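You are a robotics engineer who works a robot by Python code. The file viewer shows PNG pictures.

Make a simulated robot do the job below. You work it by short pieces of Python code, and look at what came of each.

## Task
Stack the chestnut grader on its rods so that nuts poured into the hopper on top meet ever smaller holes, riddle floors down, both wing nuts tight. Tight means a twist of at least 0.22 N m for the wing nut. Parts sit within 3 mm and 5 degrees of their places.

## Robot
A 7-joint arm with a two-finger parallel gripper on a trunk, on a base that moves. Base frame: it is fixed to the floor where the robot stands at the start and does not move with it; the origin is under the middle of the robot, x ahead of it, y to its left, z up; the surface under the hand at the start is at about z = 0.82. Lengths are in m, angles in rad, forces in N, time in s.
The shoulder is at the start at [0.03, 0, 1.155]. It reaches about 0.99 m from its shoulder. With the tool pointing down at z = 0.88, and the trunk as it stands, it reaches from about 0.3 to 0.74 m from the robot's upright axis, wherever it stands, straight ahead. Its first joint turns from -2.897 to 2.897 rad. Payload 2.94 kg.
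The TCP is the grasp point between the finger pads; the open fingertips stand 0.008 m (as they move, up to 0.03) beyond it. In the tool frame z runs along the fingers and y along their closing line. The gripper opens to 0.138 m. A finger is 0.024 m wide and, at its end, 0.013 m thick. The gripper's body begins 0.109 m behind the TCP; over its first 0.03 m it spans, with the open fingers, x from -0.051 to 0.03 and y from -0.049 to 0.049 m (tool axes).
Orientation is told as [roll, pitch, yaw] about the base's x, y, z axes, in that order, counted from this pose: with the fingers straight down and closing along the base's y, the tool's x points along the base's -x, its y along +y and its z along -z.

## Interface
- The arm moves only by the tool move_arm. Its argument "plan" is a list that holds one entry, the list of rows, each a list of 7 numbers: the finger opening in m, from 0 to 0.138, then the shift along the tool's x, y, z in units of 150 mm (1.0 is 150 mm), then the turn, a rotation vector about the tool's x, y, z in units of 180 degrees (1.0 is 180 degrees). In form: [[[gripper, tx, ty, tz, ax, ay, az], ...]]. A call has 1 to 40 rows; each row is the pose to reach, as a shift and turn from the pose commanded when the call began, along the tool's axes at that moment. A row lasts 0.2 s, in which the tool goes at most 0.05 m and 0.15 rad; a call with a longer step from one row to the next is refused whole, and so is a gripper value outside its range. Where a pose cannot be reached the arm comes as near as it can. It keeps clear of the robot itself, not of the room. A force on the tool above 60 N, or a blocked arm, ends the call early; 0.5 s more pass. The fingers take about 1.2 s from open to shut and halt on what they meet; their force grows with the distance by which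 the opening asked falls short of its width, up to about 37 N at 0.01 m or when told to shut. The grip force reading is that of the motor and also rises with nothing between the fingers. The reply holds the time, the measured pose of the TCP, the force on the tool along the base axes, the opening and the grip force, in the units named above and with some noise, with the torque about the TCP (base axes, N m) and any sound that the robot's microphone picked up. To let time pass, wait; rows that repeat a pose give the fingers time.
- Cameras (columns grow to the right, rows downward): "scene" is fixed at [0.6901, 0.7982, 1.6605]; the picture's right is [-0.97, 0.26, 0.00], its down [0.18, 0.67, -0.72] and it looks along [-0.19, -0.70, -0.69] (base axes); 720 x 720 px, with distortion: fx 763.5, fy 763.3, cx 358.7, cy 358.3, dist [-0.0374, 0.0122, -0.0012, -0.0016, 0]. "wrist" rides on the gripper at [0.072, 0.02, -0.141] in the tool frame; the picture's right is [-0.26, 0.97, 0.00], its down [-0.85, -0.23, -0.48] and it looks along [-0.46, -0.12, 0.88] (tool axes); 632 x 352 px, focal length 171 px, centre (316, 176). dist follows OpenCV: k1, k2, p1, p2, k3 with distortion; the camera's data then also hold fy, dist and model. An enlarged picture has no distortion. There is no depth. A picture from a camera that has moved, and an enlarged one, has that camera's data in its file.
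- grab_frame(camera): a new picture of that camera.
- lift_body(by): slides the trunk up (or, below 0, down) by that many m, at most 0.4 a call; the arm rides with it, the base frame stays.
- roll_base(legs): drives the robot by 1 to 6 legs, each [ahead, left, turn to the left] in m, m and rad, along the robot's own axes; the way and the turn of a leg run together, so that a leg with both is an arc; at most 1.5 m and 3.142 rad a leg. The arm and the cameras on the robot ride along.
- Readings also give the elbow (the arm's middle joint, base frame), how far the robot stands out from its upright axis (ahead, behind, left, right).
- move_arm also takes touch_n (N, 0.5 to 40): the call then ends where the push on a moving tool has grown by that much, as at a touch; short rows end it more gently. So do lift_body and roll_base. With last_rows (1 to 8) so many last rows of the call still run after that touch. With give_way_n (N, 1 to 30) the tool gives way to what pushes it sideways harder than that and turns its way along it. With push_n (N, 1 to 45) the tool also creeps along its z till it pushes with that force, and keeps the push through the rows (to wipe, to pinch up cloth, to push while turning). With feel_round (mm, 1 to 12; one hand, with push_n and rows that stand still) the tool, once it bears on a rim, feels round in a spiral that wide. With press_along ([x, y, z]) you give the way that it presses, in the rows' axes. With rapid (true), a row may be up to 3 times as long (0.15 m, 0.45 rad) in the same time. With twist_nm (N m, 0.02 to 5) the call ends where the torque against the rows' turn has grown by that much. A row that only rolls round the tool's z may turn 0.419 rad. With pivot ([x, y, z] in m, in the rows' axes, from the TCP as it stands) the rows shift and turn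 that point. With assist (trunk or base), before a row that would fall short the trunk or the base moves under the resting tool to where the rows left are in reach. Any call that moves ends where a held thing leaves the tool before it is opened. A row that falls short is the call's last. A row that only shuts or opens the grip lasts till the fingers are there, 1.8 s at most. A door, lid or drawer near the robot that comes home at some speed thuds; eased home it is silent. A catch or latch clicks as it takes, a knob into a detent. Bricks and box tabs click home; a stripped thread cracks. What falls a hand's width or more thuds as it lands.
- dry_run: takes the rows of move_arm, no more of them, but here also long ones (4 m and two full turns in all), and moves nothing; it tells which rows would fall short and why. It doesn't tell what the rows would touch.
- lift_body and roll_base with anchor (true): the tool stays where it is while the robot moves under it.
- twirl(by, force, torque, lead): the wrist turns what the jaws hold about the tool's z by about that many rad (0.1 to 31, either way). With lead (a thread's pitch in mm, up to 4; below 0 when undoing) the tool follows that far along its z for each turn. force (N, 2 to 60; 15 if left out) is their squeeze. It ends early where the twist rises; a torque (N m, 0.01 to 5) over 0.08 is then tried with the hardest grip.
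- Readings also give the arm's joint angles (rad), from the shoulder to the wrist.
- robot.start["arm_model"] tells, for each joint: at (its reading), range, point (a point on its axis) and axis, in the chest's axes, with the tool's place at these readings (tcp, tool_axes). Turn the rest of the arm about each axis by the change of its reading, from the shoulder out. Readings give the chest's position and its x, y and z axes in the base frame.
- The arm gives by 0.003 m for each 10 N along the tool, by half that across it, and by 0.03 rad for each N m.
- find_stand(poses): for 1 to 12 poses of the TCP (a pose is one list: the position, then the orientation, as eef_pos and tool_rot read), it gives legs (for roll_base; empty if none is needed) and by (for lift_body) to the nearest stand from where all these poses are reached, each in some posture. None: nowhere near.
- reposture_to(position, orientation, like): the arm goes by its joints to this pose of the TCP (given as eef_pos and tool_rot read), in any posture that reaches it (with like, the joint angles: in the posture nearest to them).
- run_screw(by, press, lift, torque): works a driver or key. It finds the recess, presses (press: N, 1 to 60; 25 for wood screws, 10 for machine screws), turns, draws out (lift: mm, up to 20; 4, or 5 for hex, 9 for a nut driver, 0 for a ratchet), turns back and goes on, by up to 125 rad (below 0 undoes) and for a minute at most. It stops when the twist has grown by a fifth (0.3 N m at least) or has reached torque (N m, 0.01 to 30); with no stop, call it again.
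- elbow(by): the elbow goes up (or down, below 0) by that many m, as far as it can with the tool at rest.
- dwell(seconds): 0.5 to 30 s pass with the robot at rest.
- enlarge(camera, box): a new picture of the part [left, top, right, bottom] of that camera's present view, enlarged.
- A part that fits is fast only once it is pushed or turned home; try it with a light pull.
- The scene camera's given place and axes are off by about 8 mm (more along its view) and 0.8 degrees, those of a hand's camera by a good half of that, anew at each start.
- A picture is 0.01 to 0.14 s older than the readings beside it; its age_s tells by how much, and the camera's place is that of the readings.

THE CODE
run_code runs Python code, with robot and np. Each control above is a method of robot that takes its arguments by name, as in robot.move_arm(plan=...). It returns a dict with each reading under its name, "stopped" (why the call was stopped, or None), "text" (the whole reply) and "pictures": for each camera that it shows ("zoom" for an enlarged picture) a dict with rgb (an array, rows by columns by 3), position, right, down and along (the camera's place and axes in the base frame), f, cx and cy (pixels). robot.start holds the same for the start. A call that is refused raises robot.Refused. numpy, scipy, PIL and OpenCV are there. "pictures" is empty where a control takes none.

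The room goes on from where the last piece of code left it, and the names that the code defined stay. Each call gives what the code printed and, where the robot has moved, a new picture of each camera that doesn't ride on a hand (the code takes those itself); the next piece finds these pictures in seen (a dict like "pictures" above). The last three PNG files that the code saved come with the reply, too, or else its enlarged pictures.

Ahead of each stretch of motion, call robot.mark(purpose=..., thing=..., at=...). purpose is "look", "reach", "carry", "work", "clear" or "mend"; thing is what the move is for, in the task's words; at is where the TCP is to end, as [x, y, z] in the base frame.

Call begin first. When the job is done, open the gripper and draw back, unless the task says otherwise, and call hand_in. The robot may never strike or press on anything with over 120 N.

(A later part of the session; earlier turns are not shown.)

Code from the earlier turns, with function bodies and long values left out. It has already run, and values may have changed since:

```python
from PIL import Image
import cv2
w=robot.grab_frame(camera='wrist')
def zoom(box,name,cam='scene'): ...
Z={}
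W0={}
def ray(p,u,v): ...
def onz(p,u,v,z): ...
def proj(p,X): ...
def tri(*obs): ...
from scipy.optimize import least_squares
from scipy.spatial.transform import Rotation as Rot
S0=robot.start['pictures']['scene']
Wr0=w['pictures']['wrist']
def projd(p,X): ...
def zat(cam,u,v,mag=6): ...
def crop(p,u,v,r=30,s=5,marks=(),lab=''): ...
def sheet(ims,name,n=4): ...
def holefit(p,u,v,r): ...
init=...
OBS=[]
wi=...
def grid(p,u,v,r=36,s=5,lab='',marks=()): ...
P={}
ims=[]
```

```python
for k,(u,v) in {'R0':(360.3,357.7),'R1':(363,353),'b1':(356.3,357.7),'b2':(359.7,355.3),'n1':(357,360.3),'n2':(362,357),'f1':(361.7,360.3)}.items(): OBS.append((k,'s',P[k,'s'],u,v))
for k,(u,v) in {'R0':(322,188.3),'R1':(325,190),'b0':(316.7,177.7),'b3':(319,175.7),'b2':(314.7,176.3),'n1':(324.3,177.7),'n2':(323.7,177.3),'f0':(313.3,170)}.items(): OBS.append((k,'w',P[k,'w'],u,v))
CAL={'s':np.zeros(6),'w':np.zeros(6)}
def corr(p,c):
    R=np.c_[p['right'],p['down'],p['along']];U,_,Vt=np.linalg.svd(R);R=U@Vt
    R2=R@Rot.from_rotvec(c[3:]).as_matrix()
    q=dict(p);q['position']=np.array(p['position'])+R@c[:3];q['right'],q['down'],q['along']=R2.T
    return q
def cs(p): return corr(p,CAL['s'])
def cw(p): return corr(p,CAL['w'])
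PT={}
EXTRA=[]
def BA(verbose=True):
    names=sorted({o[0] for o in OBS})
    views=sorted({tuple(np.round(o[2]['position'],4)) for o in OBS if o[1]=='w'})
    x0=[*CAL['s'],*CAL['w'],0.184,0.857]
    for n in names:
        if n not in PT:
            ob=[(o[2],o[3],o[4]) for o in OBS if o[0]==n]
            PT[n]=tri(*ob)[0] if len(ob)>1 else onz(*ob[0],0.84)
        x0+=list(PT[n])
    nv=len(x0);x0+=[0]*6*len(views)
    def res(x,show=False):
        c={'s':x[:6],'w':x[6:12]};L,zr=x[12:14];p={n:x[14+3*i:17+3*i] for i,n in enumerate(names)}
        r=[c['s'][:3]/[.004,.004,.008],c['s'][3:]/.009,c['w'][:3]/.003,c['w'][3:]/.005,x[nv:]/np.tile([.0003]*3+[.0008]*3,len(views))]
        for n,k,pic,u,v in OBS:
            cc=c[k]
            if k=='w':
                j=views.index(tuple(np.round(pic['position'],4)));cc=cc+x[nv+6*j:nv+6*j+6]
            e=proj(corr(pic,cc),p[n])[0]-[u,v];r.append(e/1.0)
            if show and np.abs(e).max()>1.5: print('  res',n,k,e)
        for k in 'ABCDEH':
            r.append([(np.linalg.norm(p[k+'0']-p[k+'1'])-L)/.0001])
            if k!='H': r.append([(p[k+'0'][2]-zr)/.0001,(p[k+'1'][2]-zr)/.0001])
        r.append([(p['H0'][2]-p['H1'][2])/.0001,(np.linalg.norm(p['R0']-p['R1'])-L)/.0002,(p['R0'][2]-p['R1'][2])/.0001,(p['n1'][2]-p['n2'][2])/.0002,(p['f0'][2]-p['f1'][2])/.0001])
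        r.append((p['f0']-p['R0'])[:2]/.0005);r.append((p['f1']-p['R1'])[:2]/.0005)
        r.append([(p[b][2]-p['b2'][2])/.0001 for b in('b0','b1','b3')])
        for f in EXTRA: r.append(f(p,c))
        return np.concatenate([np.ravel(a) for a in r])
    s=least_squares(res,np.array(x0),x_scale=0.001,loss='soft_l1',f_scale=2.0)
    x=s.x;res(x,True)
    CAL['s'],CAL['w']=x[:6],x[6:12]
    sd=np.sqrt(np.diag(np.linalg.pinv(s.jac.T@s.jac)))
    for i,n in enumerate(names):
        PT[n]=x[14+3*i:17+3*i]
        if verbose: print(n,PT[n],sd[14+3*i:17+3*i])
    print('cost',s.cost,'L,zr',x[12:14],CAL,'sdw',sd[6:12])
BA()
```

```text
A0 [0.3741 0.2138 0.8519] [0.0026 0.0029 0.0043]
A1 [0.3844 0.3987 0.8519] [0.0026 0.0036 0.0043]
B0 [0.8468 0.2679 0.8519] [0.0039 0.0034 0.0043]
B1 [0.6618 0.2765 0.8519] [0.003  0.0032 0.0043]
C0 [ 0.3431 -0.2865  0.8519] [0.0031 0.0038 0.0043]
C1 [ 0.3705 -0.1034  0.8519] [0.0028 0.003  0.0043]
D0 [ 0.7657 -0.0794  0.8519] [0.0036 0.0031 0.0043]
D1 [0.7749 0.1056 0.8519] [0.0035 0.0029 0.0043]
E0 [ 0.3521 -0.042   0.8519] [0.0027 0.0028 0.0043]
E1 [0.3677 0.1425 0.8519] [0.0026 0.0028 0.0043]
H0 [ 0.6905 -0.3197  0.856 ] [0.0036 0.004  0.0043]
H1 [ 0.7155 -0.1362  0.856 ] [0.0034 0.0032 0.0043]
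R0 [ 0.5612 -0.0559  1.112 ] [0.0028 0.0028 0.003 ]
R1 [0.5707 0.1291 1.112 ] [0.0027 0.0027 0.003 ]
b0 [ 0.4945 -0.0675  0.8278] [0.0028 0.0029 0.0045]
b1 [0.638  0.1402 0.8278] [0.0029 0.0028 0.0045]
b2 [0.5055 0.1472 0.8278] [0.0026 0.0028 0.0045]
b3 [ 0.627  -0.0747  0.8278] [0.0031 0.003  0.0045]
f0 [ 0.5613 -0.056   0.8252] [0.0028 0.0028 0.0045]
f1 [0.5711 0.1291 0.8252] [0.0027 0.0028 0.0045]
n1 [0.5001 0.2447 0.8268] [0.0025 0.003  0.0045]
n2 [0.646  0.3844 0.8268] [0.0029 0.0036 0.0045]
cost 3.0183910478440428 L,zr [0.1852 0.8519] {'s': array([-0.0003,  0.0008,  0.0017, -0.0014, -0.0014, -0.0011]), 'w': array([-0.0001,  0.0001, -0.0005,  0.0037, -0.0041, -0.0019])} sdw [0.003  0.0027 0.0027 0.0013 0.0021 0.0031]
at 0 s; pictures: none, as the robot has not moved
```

```python
def frame(k):
    a,b=PT[k+'0'],PT[k+'1'];c=(a+b)/2;e=(b-a);e[2]=0;e/=np.linalg.norm(e);n=np.array([e[1],-e[0],0])
    return c,n,e   # n: across (base +x for lugs along +y), e: along lugs
def loc(k,X):
    c,n,e=frame(k);d=X-c;return np.array([d@n,d@e,d[2]])
def below(p,top,u,v):
    o,d=ray(p,u,v);t=(top[:2]-o[:2])@d[:2]/(d[:2]@d[:2]);return o+t*d
zr=PT['A0'][2]
p=cs(Z['A'])
for uv in [(59,151),(487,81),(664,462),(192,550),(83,149),(88,166),(383,516),(483,498),(523,599),(417,619)]: print('A',uv,loc('A',onz(p,*uv,zr)))
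print(below(p,onz(p,192,550,zr),185,611),below(p,onz(p,417,619,zr),420,634),below(p,onz(p,88,166,zr),106,220))
p=cs(Z['H']);zh=PT['H0'][2]
for uv in [(84,190),(641,150),(651,434),(45,483),(105,202),(620,165),(628,422),(72,465),(297,465),(402,456),(403,524),(293,533)]: print('H',uv,loc('H',onz(p,*uv,zh)))
zt=below(cs(Z['A']),onz(cs(Z['A']),192,550,zr),185,611)[2]
for uv in [(128,573),(610,533),(179,289),(580,259)]: print('Hbot',uv,loc('H',onz(p,*uv,zt)))
print(below(p,onz(p,293,533,zh),297,561))
p=cs(Z['base'])
for zz in (0.865,0.87):
  for uv in [(68,111),(511,50),(604,365),(122,446)]: print('base',zz,uv,loc('R',onz(p,*uv,zz))[:2])
for k in 'ABCDEHR':
    c,n,e=frame(k);print(k,c,np.degrees(np.arctan2(n[1],n[0])))
zoom([290,0,450,160],'hand.png')
zoom([420,380,720,680],'legs.png')
for uv in [(430,232),(610,620),(100,275),(75,715)]: print(onz(cs(S0),*uv,zt))
```

```text
A (59, 151) [ 0.0752 -0.0753 -0.    ]
A (487, 81) [-0.0748 -0.0746 -0.    ]
A (664, 462) [-0.0744  0.0752 -0.    ]
A (192, 550) [ 0.075   0.0749 -0.    ]
A (83, 149) [ 0.0672 -0.0745 -0.    ]
A (88, 166) [ 0.0674 -0.0674 -0.    ]
A (383, 516) [ 0.0156  0.0756 -0.    ]
A (483, 498) [-0.016   0.0758 -0.    ]
A (523, 599) [-0.0154  0.1097 -0.    ]
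A (417, 619) [ 0.0173  0.1096 -0.    ]
[0.4574 0.3775 0.8166] [0.401  0.4159 0.8445] [0.4356 0.2386 0.8238]
H (84, 190) [ 0.0931 -0.0746  0.    ]
H (641, 150) [-0.0931 -0.0741  0.    ]
H (651, 434) [-0.0933  0.0743  0.    ]
H (45, 483) [0.0928 0.0746 0.    ]
H (105, 202) [ 0.0855 -0.067   0.    ]
H (620, 165) [-0.0859 -0.0665  0.    ]
H (628, 422) [-0.0863  0.0676  0.    ]
H (72, 465) [0.0853 0.0671 0.    ]
H (297, 465) [0.016  0.0756 0.    ]
H (402, 456) [-0.0162  0.0753  0.    ]
H (403, 524) [-0.0173  0.1071  0.    ]
H (293, 533) [0.0159 0.1071 0.    ]
Hbot (128, 573) [ 0.075   0.0752 -0.0395]
Hbot (610, 533) [-0.0764  0.0749 -0.0395]
Hbot (179, 289) [ 0.0682 -0.0677 -0.0395]
Hbot (580, 259) [-0.0681 -0.0675 -0.0395]
[ 0.7338 -0.1239  0.8446]
base 0.865 (68, 111) [ 0.0749 -0.0839]
base 0.865 (511, 50) [-0.0766 -0.0832]
base 0.865 (604, 365) [-0.0767  0.065 ]
base 0.865 (122, 446) [0.0742 0.0675]
base 0.87 (68, 111) [ 0.075  -0.0786]
base 0.87 (511, 50) [-0.0756 -0.0778]
base 0.87 (604, 365) [-0.0757  0.0695]
base 0.87 (122, 446) [0.0742 0.0719]
A [0.3793 0.3063 0.8519] -3.1849170447966286
B [0.7543 0.2722 0.8519] 87.32207368989265
C [ 0.3568 -0.195   0.8519] -8.534704233588274
D [0.7703 0.0131 0.8519] -2.8599855254239777
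E [0.3599 0.0503 0.8519] -4.818192331553062
H [ 0.703  -0.2279  0.856 ] -7.740447234218911
R [0.5659 0.0366 1.112 ] -2.962788778221473
[ 0.2446 -0.3554  0.8166]
[0.2933 0.4574 0.8166]
[ 0.8626 -0.3789  0.8166]
[0.9044 0.4097 0.8166]
at 0 s; pictures: hand.png, legs.png
```

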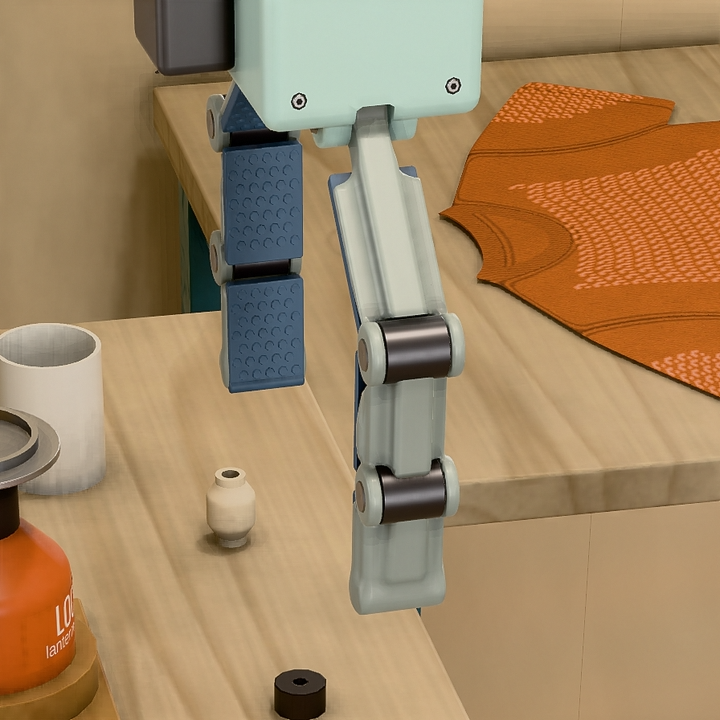

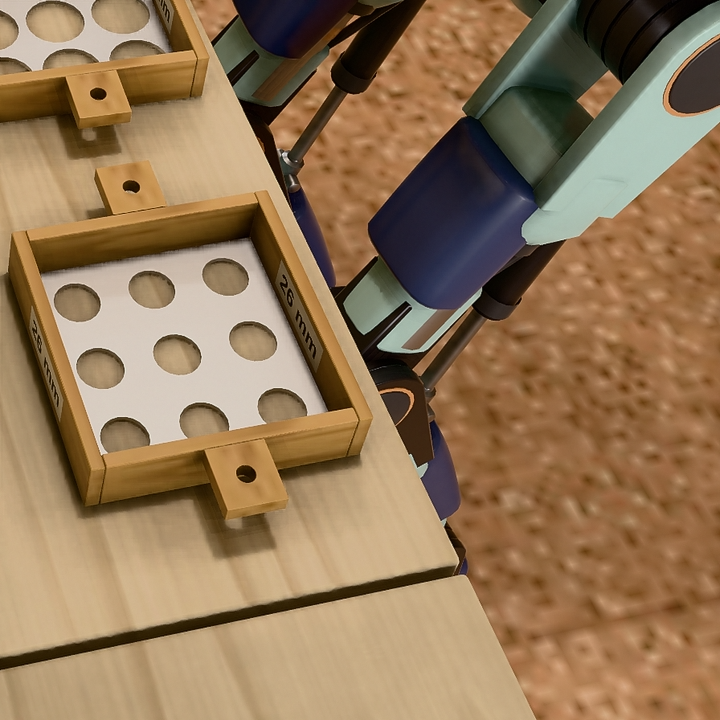

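```python
R0m=np.diag([-1.,1,-1])
def rpy2R(r): return Rot.from_euler('xyz',r).as_matrix()@R0m
def R2rpy(R): return Rot.from_matrix(R@R0m).as_euler('xyz')
def Ryaw(deg): return rpy2R([0,0,np.radians(deg)])
def Rax(ax,deg): return Rot.from_rotvec(np.array(ax,float)/np.linalg.norm(ax)*np.radians(deg)).as_matrix()
def state():
    r=robot.grab_frame(camera='wrist');return r
rs=[state() for i in range(6)]
print(rs[0].keys())
for r in rs: print(r.get('eef_pos'),r.get('tool_rot'),r.get('contact_force'),r['pictures']['wrist']['position'],r['pictures']['wrist']['along'],r.get('time_s'))
CMD=[np.array(robot.start['eef_pos']),rpy2R(robot.start['tool_rot']),0.138]
def row(p,R,g,base=None):
    p0,Rb=(base or CMD)[:2]
    return [float(g),*map(float,Rb.T@(np.array(p)-p0)/0.15),*map(float,Rot.from_matrix(Rb.T@R).as_rotvec()/np.pi)]
def dry(poses):
    r=robot.dry_run(plan=[[row(p,R,0.04) for p,R in poses]]);print(r['text']);return r
for k in 'DACE':
    c,n,e=frame(k);yaw=np.degrees(np.arctan2(n[1],n[0]))+90
    g=c-0.071*n;g[2]=0.865
    print('---',k,g,yaw);r=dry([(g+[0,0,0.3],Ryaw(yaw)),(g,Ryaw(yaw))])
print(r.keys())
```

```text
dict_keys(['stopped', 'text', 'taken', 'pictures'])
None None None [ 0.3663 -0.1152  1.3457] [ 0.4588 -0.1244 -0.8798] None
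None None None [ 0.3663 -0.1152  1.3457] [ 0.4588 -0.1244 -0.8798] None
None None None [ 0.3663 -0.1152  1.3457] [ 0.4588 -0.1244 -0.8798] None
None None None [ 0.3663 -0.1152  1.3457] [ 0.4588 -0.1244 -0.8798] None
None None None [ 0.3663 -0.1152  1.3457] [ 0.4588 -0.1244 -0.8798] None
None None None [ 0.3663 -0.1152  1.3457] [ 0.4588 -0.1244 -0.8798] None
--- D [0.6994 0.0166 0.865 ] 87.14001447457602
would fall short: row 1 (row 1: the arm is stretched; short by 0.015 m and 0.07 rad; another posture of the arm reaches the last pose; with assist the robot looks for a place from which the rows are in reach)
--- A [0.3084 0.3102 0.865 ] 86.81508295520337
every row is in reach
--- C [ 0.2866 -0.1844  0.865 ] 81.46529576641173
every row is in reach
--- E [0.2892 0.0562 0.865 ] 85.18180766844694
would fall short: row 2 (row 2: joint 4 at its end (1 is at the shoulder); short by 0.033 m and 0.0 rad; the last pose is in reach with the trunk moved by 0.05 m; with assist the robot looks for a place from which the rows are in reach)
dict_keys(['stopped', 'text', 'would fall short', 'pictures'])
at 0 s; pictures: scene
```

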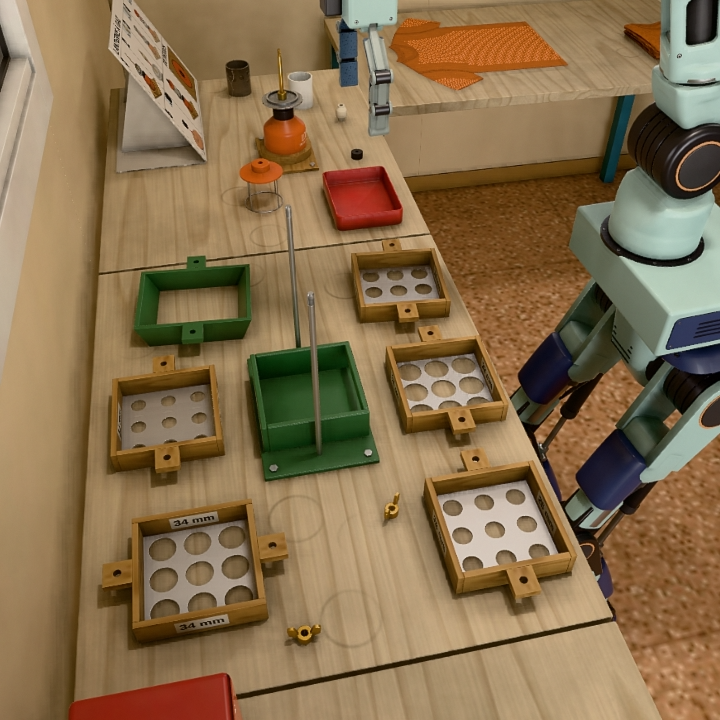

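```python
from scipy.interpolate import PchipInterpolator, CubicSpline
from scipy.spatial.transform import RotationSpline
LAST=dict(robot.start)
def pathposes(wps,vmax=0.045,wmax=0.135,ease=True):
    # wps: list of (pos,R,grip); smooth path from CMD through them
    W=[tuple(CMD)]+[(np.array(p,float),R,g) for p,R,g in wps]
    rv=[np.zeros(3)]
    d=[0]
    for a,b in zip(W[:-1],W[1:]):
        ang=Rot.from_matrix(b[1]@a[1].T).magnitude()
        d.append(d[-1]+max(np.linalg.norm(b[0]-a[0])/vmax,ang/wmax,1e-3))
    d=np.array(d)
    fp=PchipInterpolator(d,np.array([a[0] for a in W]))
    rv=np.array([Rot.from_matrix(a[1]@W[0][1].T).as_rotvec() for a in W])
    fr=PchipInterpolator(d,rv)
    s=np.linspace(0,d[-1],2001);Pp=fp(s);RR=Rot.from_rotvec(fr(s))
    ds=np.maximum(np.linalg.norm(np.diff(Pp,axis=0),axis=1)/vmax,(RR[1:]*RR[:-1].inv()).magnitude()/wmax)+1e-9
    c=np.r_[0,np.cumsum(ds)];T=c[-1]
    if ease and T>1.2:
        n=int(np.ceil(T+1.1));wt=np.ones(n);wt[0]=0.55;wt[-1]=0.35
        if n>5: wt[-2]=0.8
        while T/wt.sum()>1.0: wt=np.insert(wt,1,1.0)
    else: wt=np.ones(max(1,int(np.ceil(T))))
    ss=np.interp(np.cumsum(wt)/wt.sum()*T,c,s)
    out=[]
    for t in ss:
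        i=min(np.searchsorted(d,t-1e-9),len(W)-1)
        out.append((fp(t),Rot.from_rotvec(fr(t)).as_matrix()@W[0][1],W[max(i,1)][2]))
    return out
def show(r):
    print({k:r.get(k) for k in ('stopped','time_s','eef_pos','tool_rot','contact_force','ft_torque','gripper_width','grasp_force','joint angles','elbow')})
    ex=[l for l in r['text'].split('\n') if l.split(':')[0] not in ('time_s','eef_pos','tool_rot','contact_force','ft_torque','gripper_width','grasp_force','joint angles','elbow','stands out','chest axes','trunk travel left (down, up)')]
    print('   ',ex)
def run(poses,check=True,**kw):
    global LAST
    rows=[row(*a) for a in poses]
    if check:
        d=robot.dry_run(plan=[rows])
        if 'every row is in reach' not in d['text']:
            print('NOT RUN:',d['text']);raise RuntimeError('reach')
    r=robot.move_arm(plan=[rows],**kw);LAST=r;show(r)
    if r['stopped'] or 'give_way_n' in kw or 'push_n' in kw:
        CMD[0]=np.array(r['eef_pos']);CMD[1]=rpy2R(r['tool_rot'])
    else:
        CMD[0]=np.array(poses[-1][0]);CMD[1]=poses[-1][1]
    CMD[2]=poses[-1][2]
    print('    meas-cmd',np.array(r['eef_pos'])-CMD[0],Rot.from_matrix(rpy2R(r['tool_rot'])@CMD[1].T).as_rotvec())
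    return r
def go(wps,vmax=0.045,wmax=0.135,ease=True,**kw): return run(pathposes(wps,vmax,wmax,ease),**kw)
def yawof(k):
    c,n,e=frame(k);return np.degrees(np.arctan2(n[1],n[0]))
c,n,e=frame('D');g=c-0.071*n;Rg=Ryaw(yawof('D')+90)
robot.mark(purpose='reach',thing='22 mm riddle',at=[float(g[0]),float(g[1]),0.865])
r=go([((0.54,-0.01,1.185),Ryaw(40),0.034),((0.665,0.017,1.09),Ryaw(78),0.034),((g[0],g[1],0.93),Rg,0.034)])
wp=robot.grab_frame(camera='wrist')['pictures']['wrist']
Image.fromarray(wp['rgb']).resize((1264,704),Image.LANCZOS).save('w0.png')
print(r['pictures'].keys())
```

```text
{'stopped': None, 'time_s': 3.8, 'eef_pos': [0.6988, 0.0167, 0.9291], 'tool_rot': [0.002, 0.003, 1.52], 'contact_force': [-0.8, -0.6, -0.9], 'ft_torque': [0.01, -0.01, 0.01], 'gripper_width': 0.0343, 'grasp_force': 0.0, 'joint angles': [-0.009, 1.07, 0.04, 0.878, -0.042, 1.197, -1.475], 'elbow': [0.3606, 0.0037, 1.2963]}
    ["joints allow a turn about the tool's z of: [4.887, -1.745]", 'robot x, y, heading: [-0.0007, 0.0009, 0.004]', 'chest position: [0.0004, -0.0009, 1.1542]']
    meas-cmd [-0.0006  0.0001 -0.0009] [-0.0029  0.0021 -0.0009]
dict_keys([])
at 4 s; pictures: scene, w0.png
```

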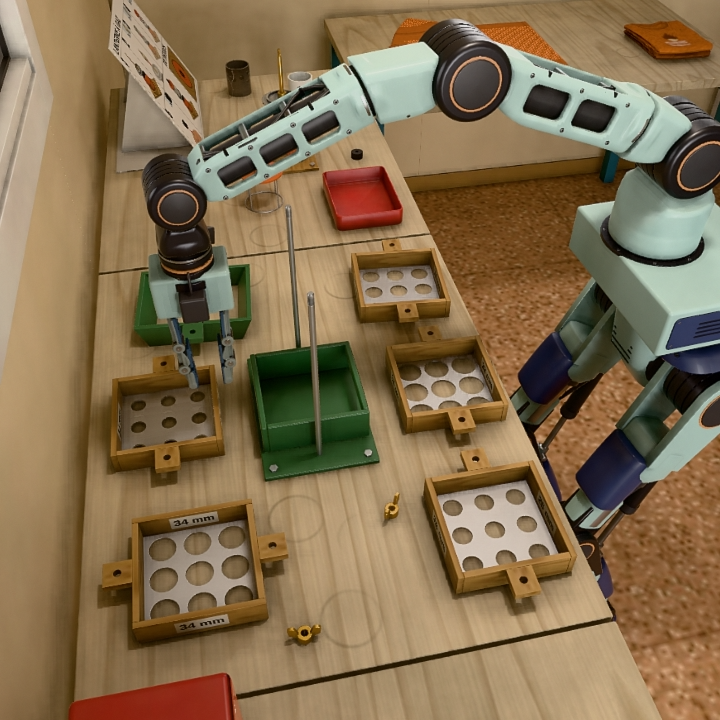

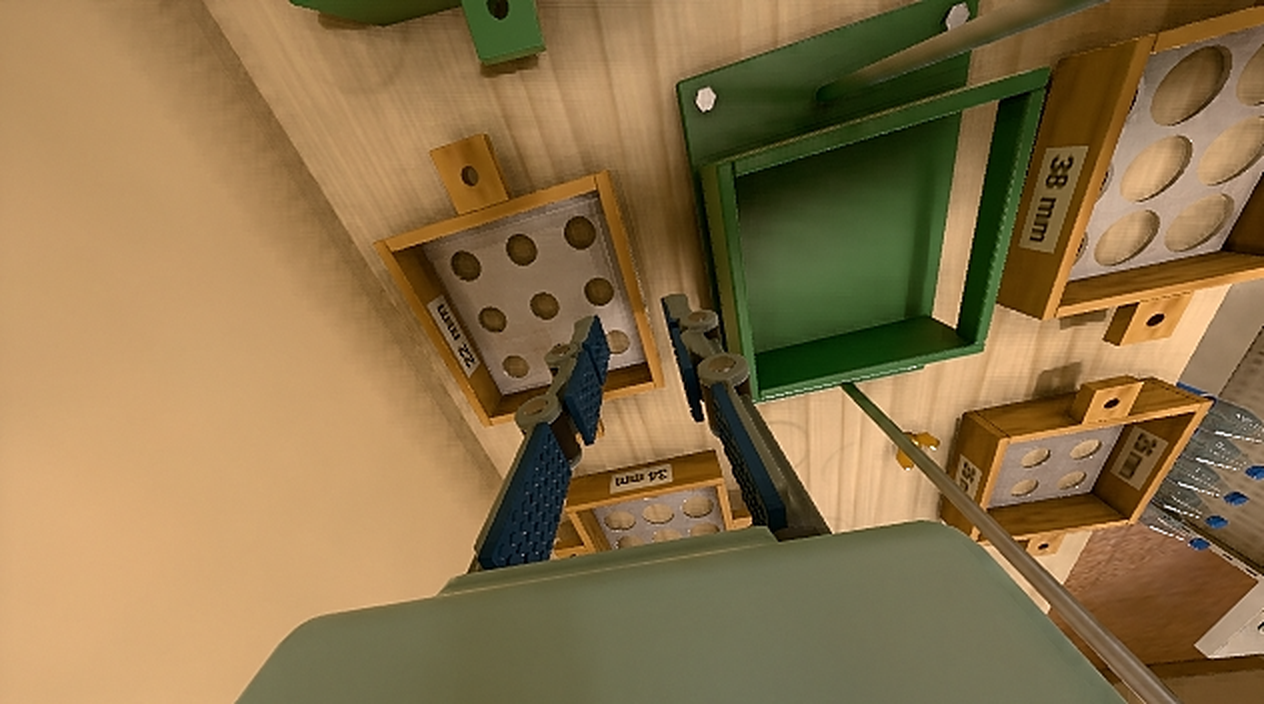

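```python
def inview(p,X,m=6):
    d=(X-p['position'])@p['along']
    if d<=0.02: return False
    u,v=projd(p,X)[0];H,W=p['rgb'].shape[:2];return m<u<W-m and m<v<H-m
def look(cam,X,mag=6):
    base=robot.grab_frame(camera=cam)['pictures'][cam];cf=cw if cam=='wrist' else cs
    u,v=projd(cf(base),X)[0];p=zat(cam,u,v,mag);u,v=proj(cf(p),X)[0];return p,u,v
def holes(cam,pts,name='h.png',mag=6,rad=0.005):
    out={};ims=[]
    for k,X in pts.items():
        p,u,v=look(cam,X,mag)
        r=rad*p['f']/((X-p['position'])@p['along'])
        try:
            c,ax,h=holefit(p,u,v,r);c,ax,h=holefit(p,*c,max(r,ax.max()/2.3))
        except Exception as ex: print(k,'fail',ex);c=np.array([u,v]);h=[]
        out[k]=(p,*c);print(k,'pred',np.round([u,v],1),'fit',np.round(c,1))
        ims.append(grid(p,u,v,r=60,s=3,lab=k,marks=list(h)+[c]))
    sheet(ims,name,3);return out
hh=holes('wrist',{k:PT[k] for k in('D0','H1','E1','A0','A1')})
ims=[];P1={}
for k in ('b3','b0','f0'):
    p,u,v=look('wrist',PT[k]);P1[k]=p;ims.append(grid(p,u,v,r=60,s=3,lab=k,marks=[(u,v)]))
sheet(ims,'w.png',3)
tcp=np.array(LAST['eef_pos']);Rt=rpy2R(LAST['tool_rot'])
pw,u,v=look('wrist',tcp+Rt@[0,0,0.025],4);ps,u2,v2=look('scene',tcp+Rt@[0,0,0.0],6)
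def overlay(p,cf,pts,s=1):
    im=cv2.resize(p['rgb'],None,fx=s,fy=s,interpolation=cv2.INTER_CUBIC).copy()
    for u,v in proj(cf(p),np.array(pts)): cv2.circle(im,(int(((u+.5)*s-.5)*16),int(((v+.5)*s-.5)*16)),28,(255,0,0),-1,cv2.LINE_AA,4)
    return im
pts=[tcp+Rt@[x,y,z] for x in(-.012,.012) for y in(-.017,.017) for z in(0,.01,.02,.03)]
sheet([overlay(pw,cw,pts,1.5),overlay(ps,cs,pts)],'f.png')
```

```text
D0 pred [314.4 175.1] fit [312.1 164.4]
H1 pred [317.1  37.9] fit [315.2  14.6]
E1 pred [315.1 176.2] fit [338.  170.1]
A0 pred [317.3 174.4] fit [336.1 172. ]
A1 pred [316.7 175.9] fit [329.9 176.9]
at 4 s; pictures: h.png, w.png, f.png
```

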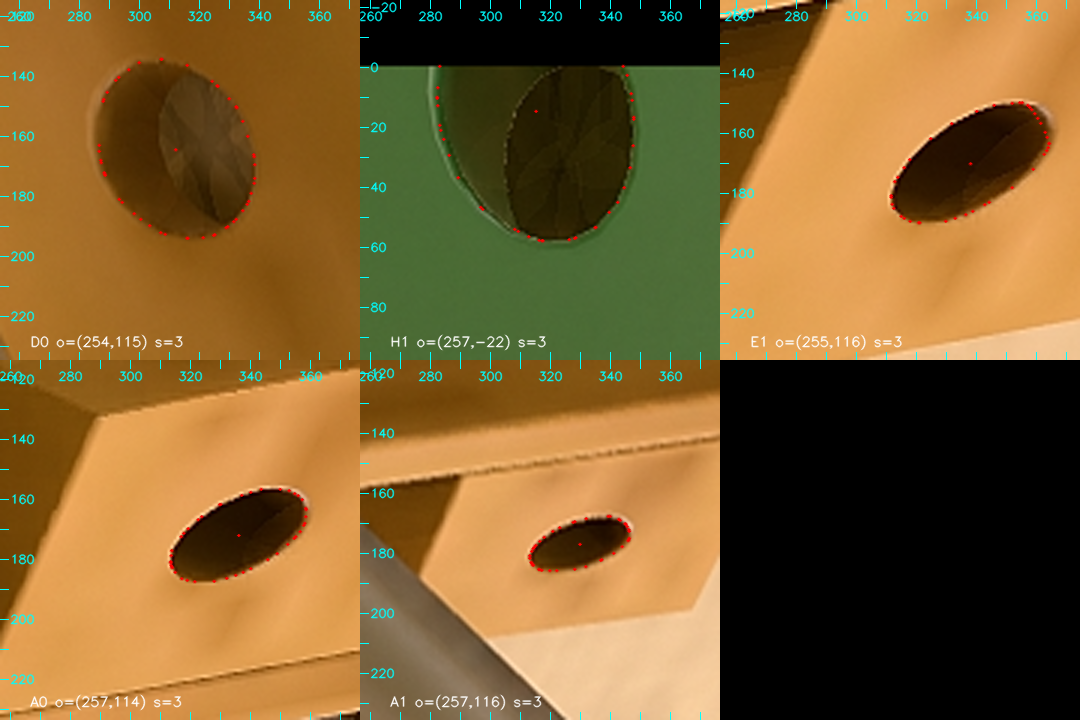

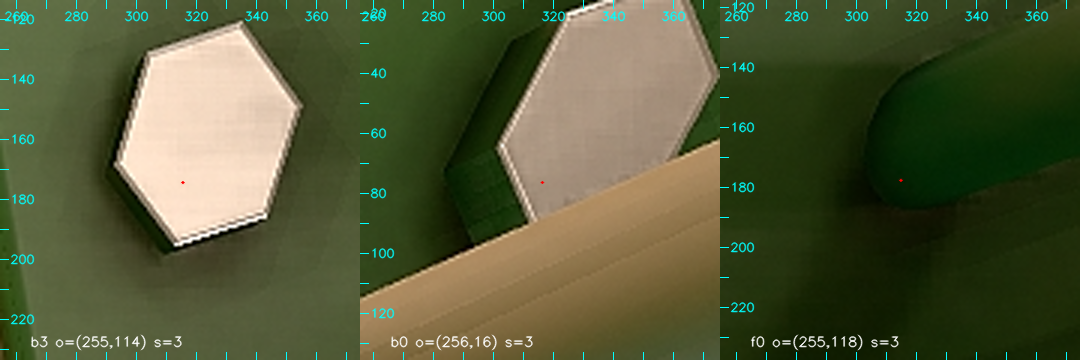

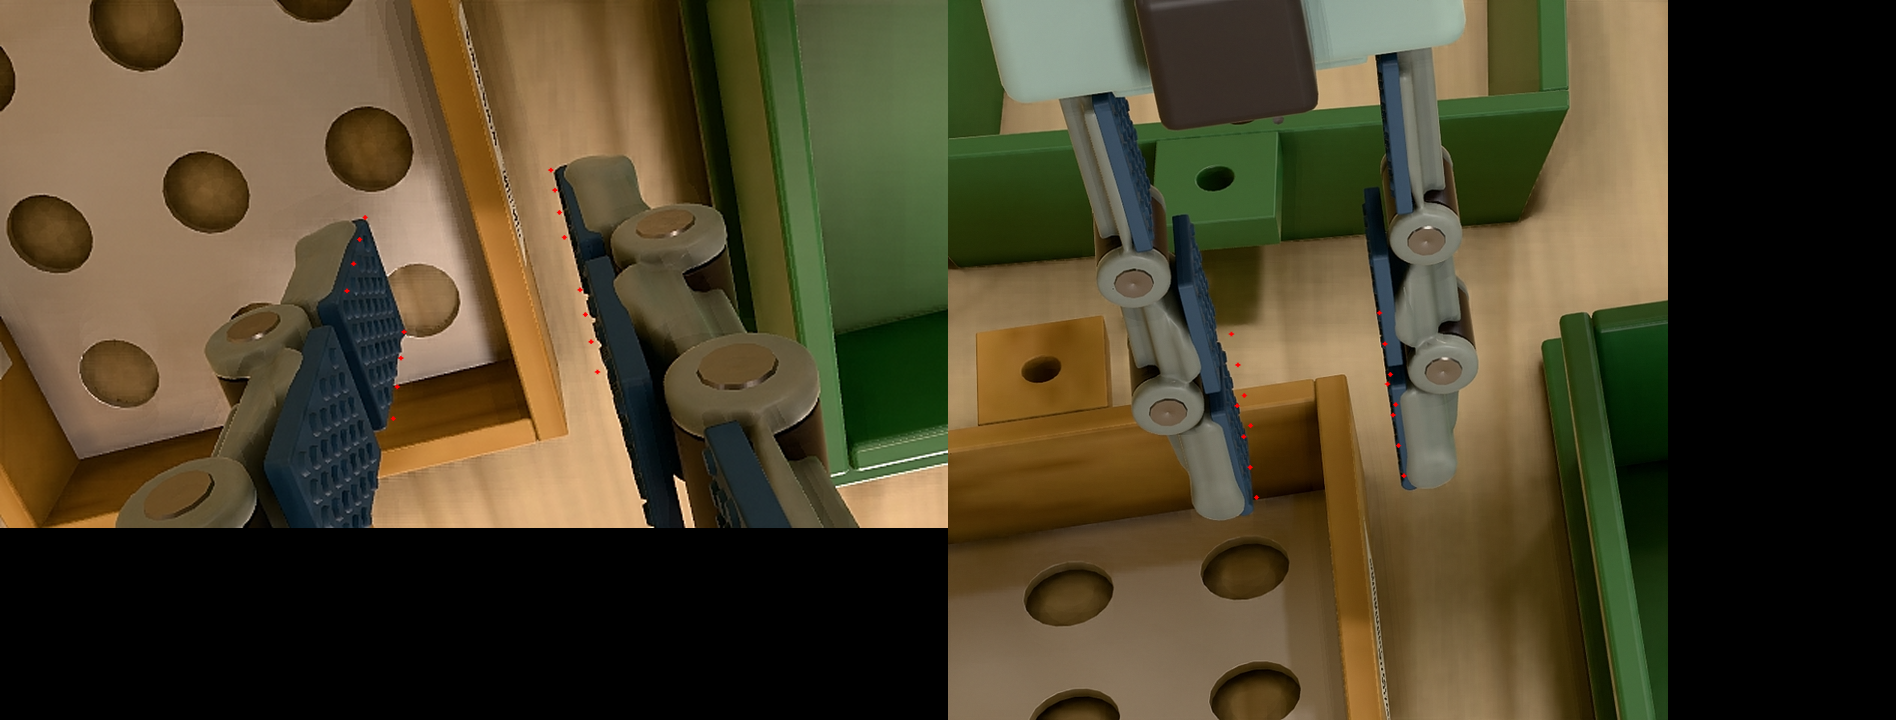

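```python
OBS.append(('D0','w',hh['D0'][0],311.3,164.3))
for k in ('E1','A0','A1'): OBS.append((k,'w',*hh[k]))
OBS.append(('b3','w',P1['b3'],324,158))
BA()
for k in 'DR': print(k,frame(k)[0],yawof(k))
def toolpose(p):
    # tool pose implied by a wrist picture's nominal pose
    Rc=np.c_[p['right'],p['down'],p['along']];Rt=Rc@RC.T;U,_,Vt=np.linalg.svd(Rt);Rt=U@Vt
    return np.array(p['position'])-Rt@TC,Rt
Rt0=rpy2R(robot.start['tool_rot'])
print(Rt0.T@np.c_[Wr0['right'],Wr0['down'],Wr0['along']],Rt0.T@(Wr0['position']-robot.start['eef_pos']))
print(Rt.T@np.c_[wp['right'],wp['down'],wp['along']],Rt.T@(wp['position']-tcp))
```

```text
A0 [0.3751 0.2113 0.855 ] [0.0007 0.0007 0.0028]
A1 [0.3853 0.3949 0.855 ] [0.0012 0.0009 0.0028]
B0 [0.8444 0.2651 0.855 ] [0.0012 0.0014 0.0028]
B1 [0.6608 0.2736 0.855 ] [0.0009 0.0009 0.0028]
C0 [ 0.3444 -0.2855  0.855 ] [0.0014 0.001  0.0028]
C1 [ 0.3716 -0.1037  0.855 ] [0.0008 0.0007 0.0028]
D0 [ 0.764  -0.0797  0.855 ] [0.001  0.0011 0.0028]
D1 [0.7731 0.1039 0.855 ] [0.0009 0.0011 0.0028]
E0 [ 0.3533 -0.0428  0.855 ] [0.0007 0.0007 0.0028]
E1 [0.3687 0.1404 0.855 ] [0.0006 0.0006 0.0028]
H0 [ 0.6894 -0.3184  0.8591] [0.0016 0.0012 0.0028]
H1 [ 0.7142 -0.1362  0.8591] [0.0011 0.0011 0.0028]
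R0 [ 0.5609 -0.0566  1.1132] [0.0007 0.0006 0.0027]
R1 [0.5704 0.1272 1.1132] [0.0006 0.0006 0.0027]
b0 [ 0.4946 -0.068   0.8312] [0.0009 0.0007 0.0028]
b1 [0.6372 0.1383 0.8312] [0.0007 0.0008 0.0028]
b2 [0.5056 0.1452 0.8312] [0.0006 0.0006 0.0028]
b3 [ 0.626  -0.0752  0.8312] [0.0008 0.0007 0.0028]
f0 [ 0.561  -0.0567  0.8284] [0.0008 0.0007 0.0029]
f1 [0.5707 0.1272 0.8284] [0.0006 0.0007 0.0029]
n1 [0.5002 0.242  0.8301] [0.0008 0.0006 0.0028]
n2 [0.645  0.3807 0.8302] [0.0012 0.001  0.0028]
cost 4.112890207382384 L,zr [0.1839 0.855 ] {'s': array([-0.0006, -0.0019,  0.0084, -0.0014, -0.0016, -0.0013]), 'w': array([-0.0002,  0.0008,  0.0005,  0.0035, -0.0039, -0.0016])} sdw [0.0008 0.0015 0.0024 0.001  0.002  0.003 ]
D [0.7685 0.0121 0.855 ] -2.83076702139605
R [0.5656 0.0353 1.1132] -2.9522566135502695
[[-0.2624 -0.849  -0.4587]
 [ 0.9649 -0.2304 -0.1257]
 [ 0.001  -0.4756  0.8797]] [ 0.0739  0.02   -0.1398]
[[-0.2613 -0.8496 -0.4581]
 [ 0.9653 -0.2305 -0.1229]
 [-0.0012 -0.4742  0.8804]] [ 0.073   0.0194 -0.1407]
at 4 s; pictures: none, as the robot has not moved
```

```python
RC=np.diag([-1.,1,-1])@np.c_[Wr0['right'],Wr0['down'],Wr0['along']];TC=np.array([0.072,0.02,-0.141])
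def tool():
    return toolpose(robot.grab_frame(camera='wrist')['pictures']['wrist'])
def rep():
    t,R=tool();print('tool',t,np.degrees(R2rpy(R)),'err',t-CMD[0],np.degrees(Rot.from_matrix(R@CMD[1].T).as_rotvec()));return t,R
rep()
def wpic(name='w0.png'):
    wp=robot.grab_frame(camera='wrist')['pictures']['wrist']
    Image.fromarray(wp['rgb']).resize((1264,704),Image.LANCZOS).save(name);return wp
c,n,e=frame('D');g=c-0.071*n;g[2]=0.8645;Rg=Ryaw(yawof('D')+90)
robot.mark(purpose='reach',thing='22 mm riddle',at=g.tolist())
ps=pathposes([(g,Rg,0.034)],vmax=0.03)
r=run(ps+[(g,Rg,0.0)])
rep();wpic()
```

```text
tool [0.6991 0.0156 0.9288] [ 0.2018  0.2238 87.0999] err [-0.0003 -0.0011 -0.0012] [-0.2134  0.2127 -0.0405]
{'stopped': None, 'time_s': 5.6, 'eef_pos': [0.6959, 0.0162, 0.8633], 'tool_rot': [0.002, 0.003, 1.518], 'contact_force': [1.3, 1.0, -0.4], 'ft_torque': [-0.02, 0.0, -0.02], 'gripper_width': 0.0079, 'grasp_force': 36.8, 'joint angles': [-0.005, 1.15, 0.044, 0.911, -0.049, 1.084, -1.471], 'elbow': [0.3713, 0.0034, 1.2697]}
    ["joints allow a turn about the tool's z of: [4.887, -1.745]", 'robot x, y, heading: [-0.0007, 0.0009, 0.004]', 'chest position: [0.0007, -0.0009, 1.1542]']
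    meas-cmd [-0.0017  0.0006 -0.0012] [-0.0029  0.0022 -0.0034]
tool [0.6974 0.0152 0.8624] [ 0.2495  0.2548 87.0483] err [-0.0002 -0.0004 -0.0021] [-0.2419  0.262  -0.1215]
at 6 s; pictures: scene, w0.png
```

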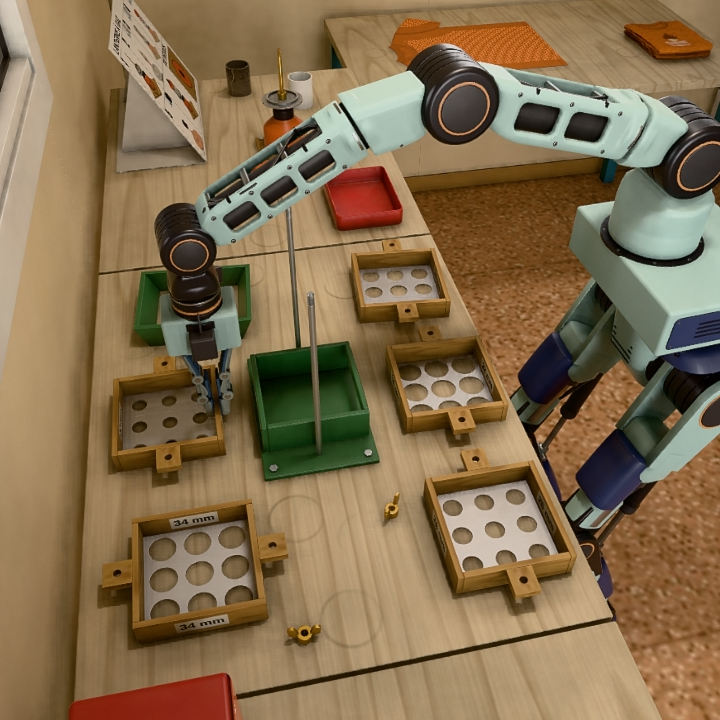

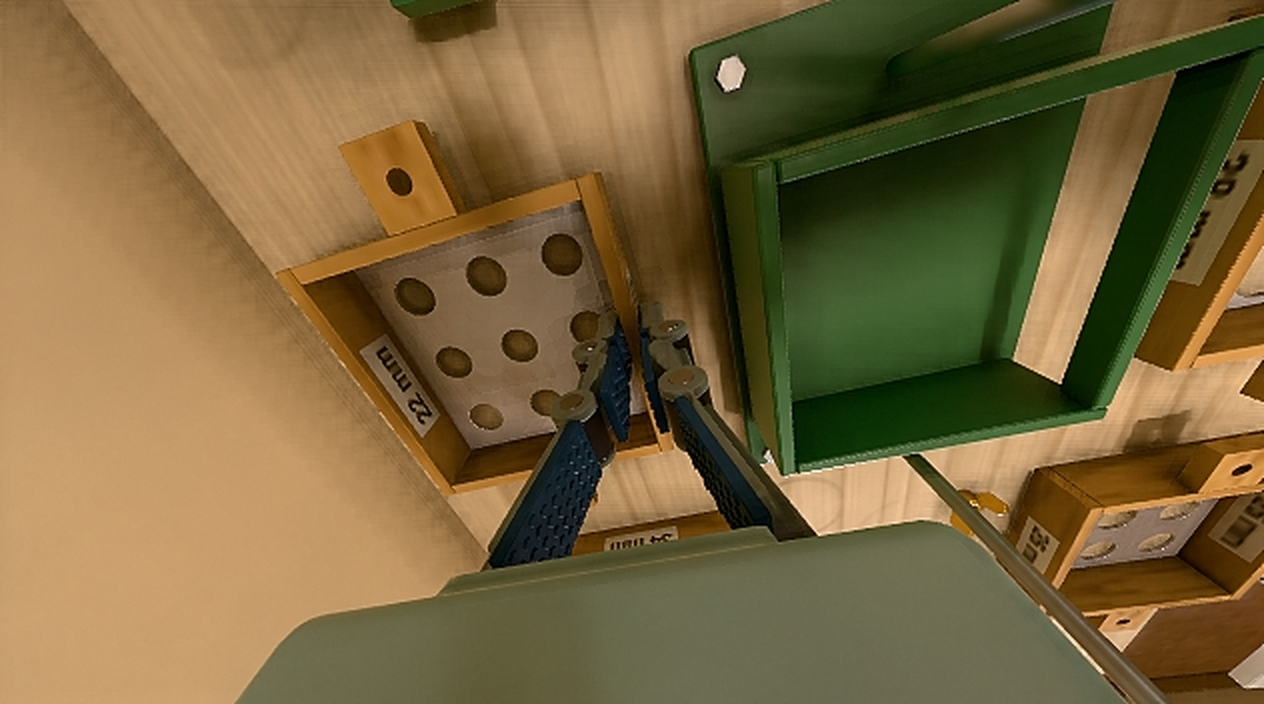

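```python
h0=holes('wrist',{'D0':PT['D0']},'h.png',4);h1=holes('scene',{'D1':PT['D1'],'D0':PT['D0']},'h1.png')
print(onz(cw(h0['D0'][0]),*h0['D0'][1:],0.855),onz(cs(h1['D1'][0]),*h1['D1'][1:],0.855))
cR,nR,eR=frame('R');Rp=Ryaw(yawof('R')+90);tp=cR-0.071*nR
robot.mark(purpose='carry',thing='22 mm riddle',at=[float(tp[0]),float(tp[1]),0.92])
r=go([((g[0]-0.001,g[1]+0.001,0.93),Rg,0),((0.678,0.028,1.11),Rp,0),((0.635,0.032,1.168),Rp,0),((0.54,0.037,1.168),Rp,0),((tp[0],tp[1],1.147),Rp,0)],vmax=0.04)
rep();wpic()
```

```text
D0 pred [316.8 174.6] fit [327.  175.5]
D1 pred [361.2 360.5] fit [368.2 359.6]
D0 pred [363.2 356.5] fit [368.4 355.8]
[ 0.7622 -0.079   0.855 ] [0.7715 0.104  0.855 ]
{'stopped': 'stopped in row 7: the held thing left the tool; the commanded pose is now the measured one', 'time_s': 7.4, 'eef_pos': [0.6874, 0.0241, 1.0544], 'tool_rot': [0.001, 0.003, 1.518], 'contact_force': [-0.5, 0.3, 0.6], 'ft_torque': [0.01, -0.01, 0.01], 'gripper_width': 0.0, 'grasp_force': 29.6, 'joint angles': [-0.023, 0.916, 0.04, 0.815, -0.037, 1.412, -1.466], 'elbow': [0.3358, 0.0077, 1.3489]}
    ["joints allow a turn about the tool's z of: [4.712, -1.745]", 'robot x, y, heading: [-0.0005, 0.0009, 0.004]', 'chest position: [0.0006, -0.0004, 1.1553]', 'heard: thud', 'stopped in row 7: the held thing left the tool; the commanded pose is now the measured one']
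    meas-cmd [0. 0. 0.] [0. 0. 0.]
tool [0.6878 0.0227 1.0539] [ 0.047   0.2007 86.9738] err [ 0.0004 -0.0014 -0.0005] [-0.0294 -0.0088 -0.0012]
at 7 s; pictures: scene, h.png, h1.png, w0.png
```

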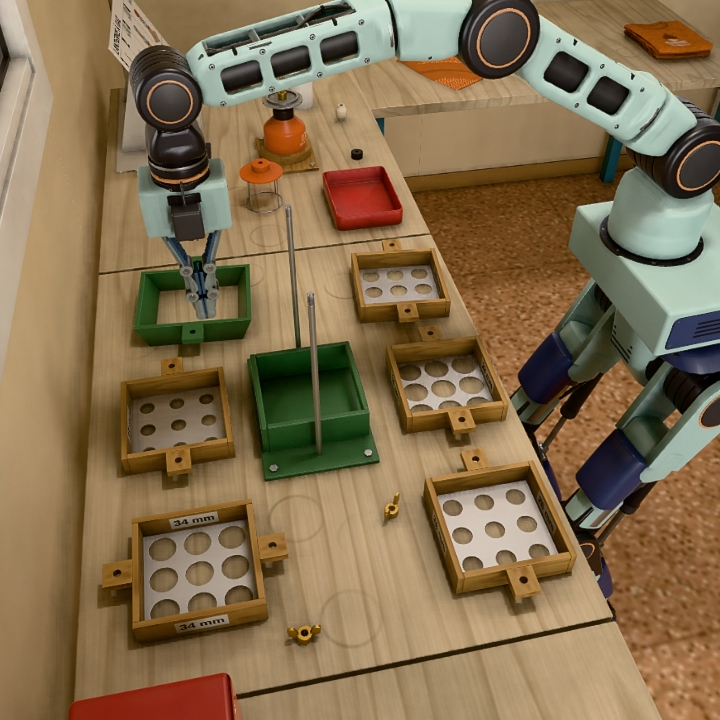

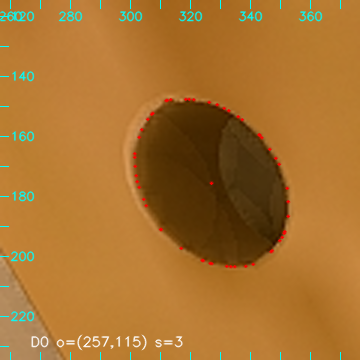

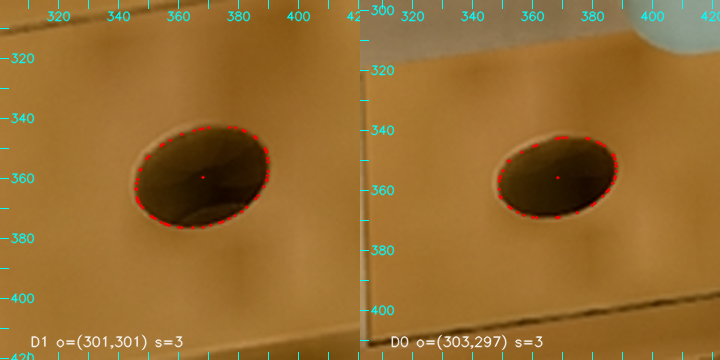

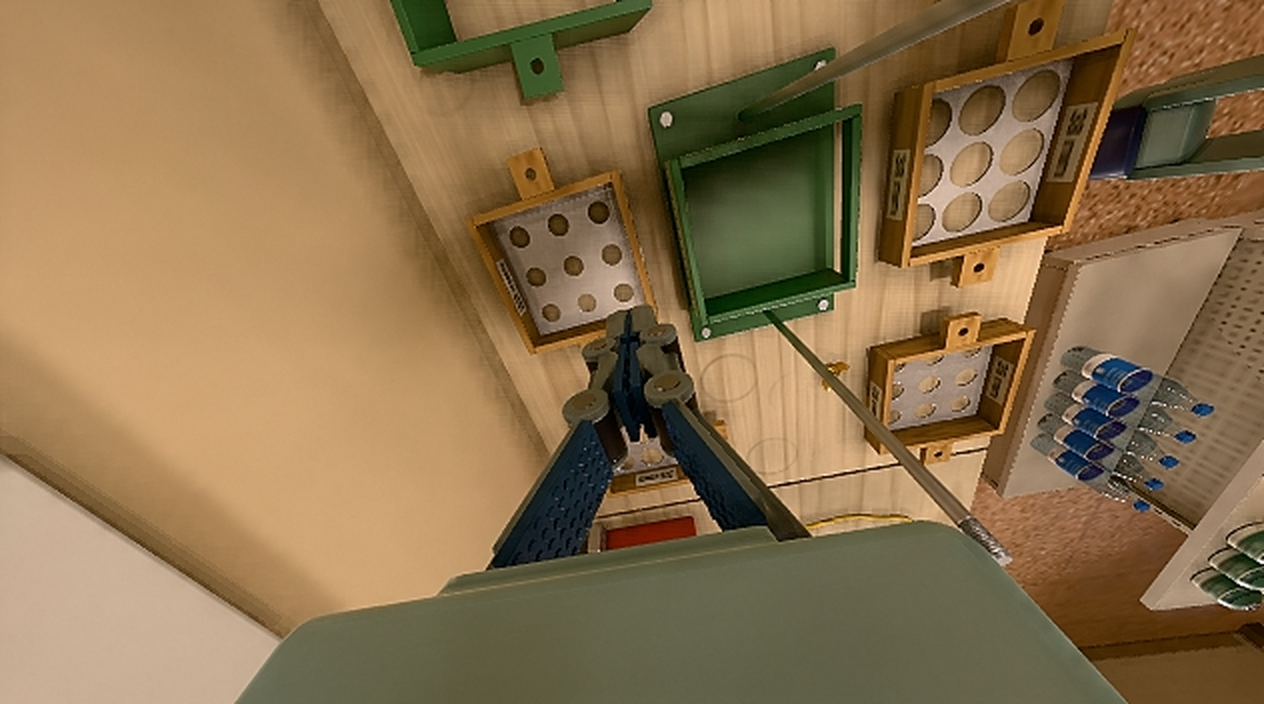

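```python
t,R=tool()
ps,u2,v2=look('scene',t+R@[0,0,-0.03],5);Image.fromarray(ps['rgb']).save('f.png')
Zd=zoom([105,345,245,485],'zd.png')
wp=robot.grab_frame(camera='wrist')['pictures']['wrist']
D0=onz(cw(wp),265.5,87,0.855);D1=onz(cs(S0),178,459.5,0.855);print(D0,D1,np.linalg.norm(D0-D1))
h0=holes('wrist',{'D0':D0,'H1':PT['H1'],'E0':PT['E0'],'E1':PT['E1'],'A0':PT['A0'],'A1':PT['A1']},'h.png',6)
```

```text
[ 0.7517 -0.0723  0.855 ] [0.7592 0.1114 0.855 ] 0.1837677573924119
D0 pred [316.1 176.1] fit [314.7 177.2]
H1 pred [315.7 177.2] fit [315.9 170.9]
E0 pred [316.4  84.6] fit [326.3  80. ]
E1 pred [314.3 175.4] fit [321. 175.]
A0 pred [316.6 177.8] fit [322.2 178.7]
A1 pred [315.9 177.5] fit [320.  179.8]
at 7 s; pictures: f.png, zd.png, h.png
```

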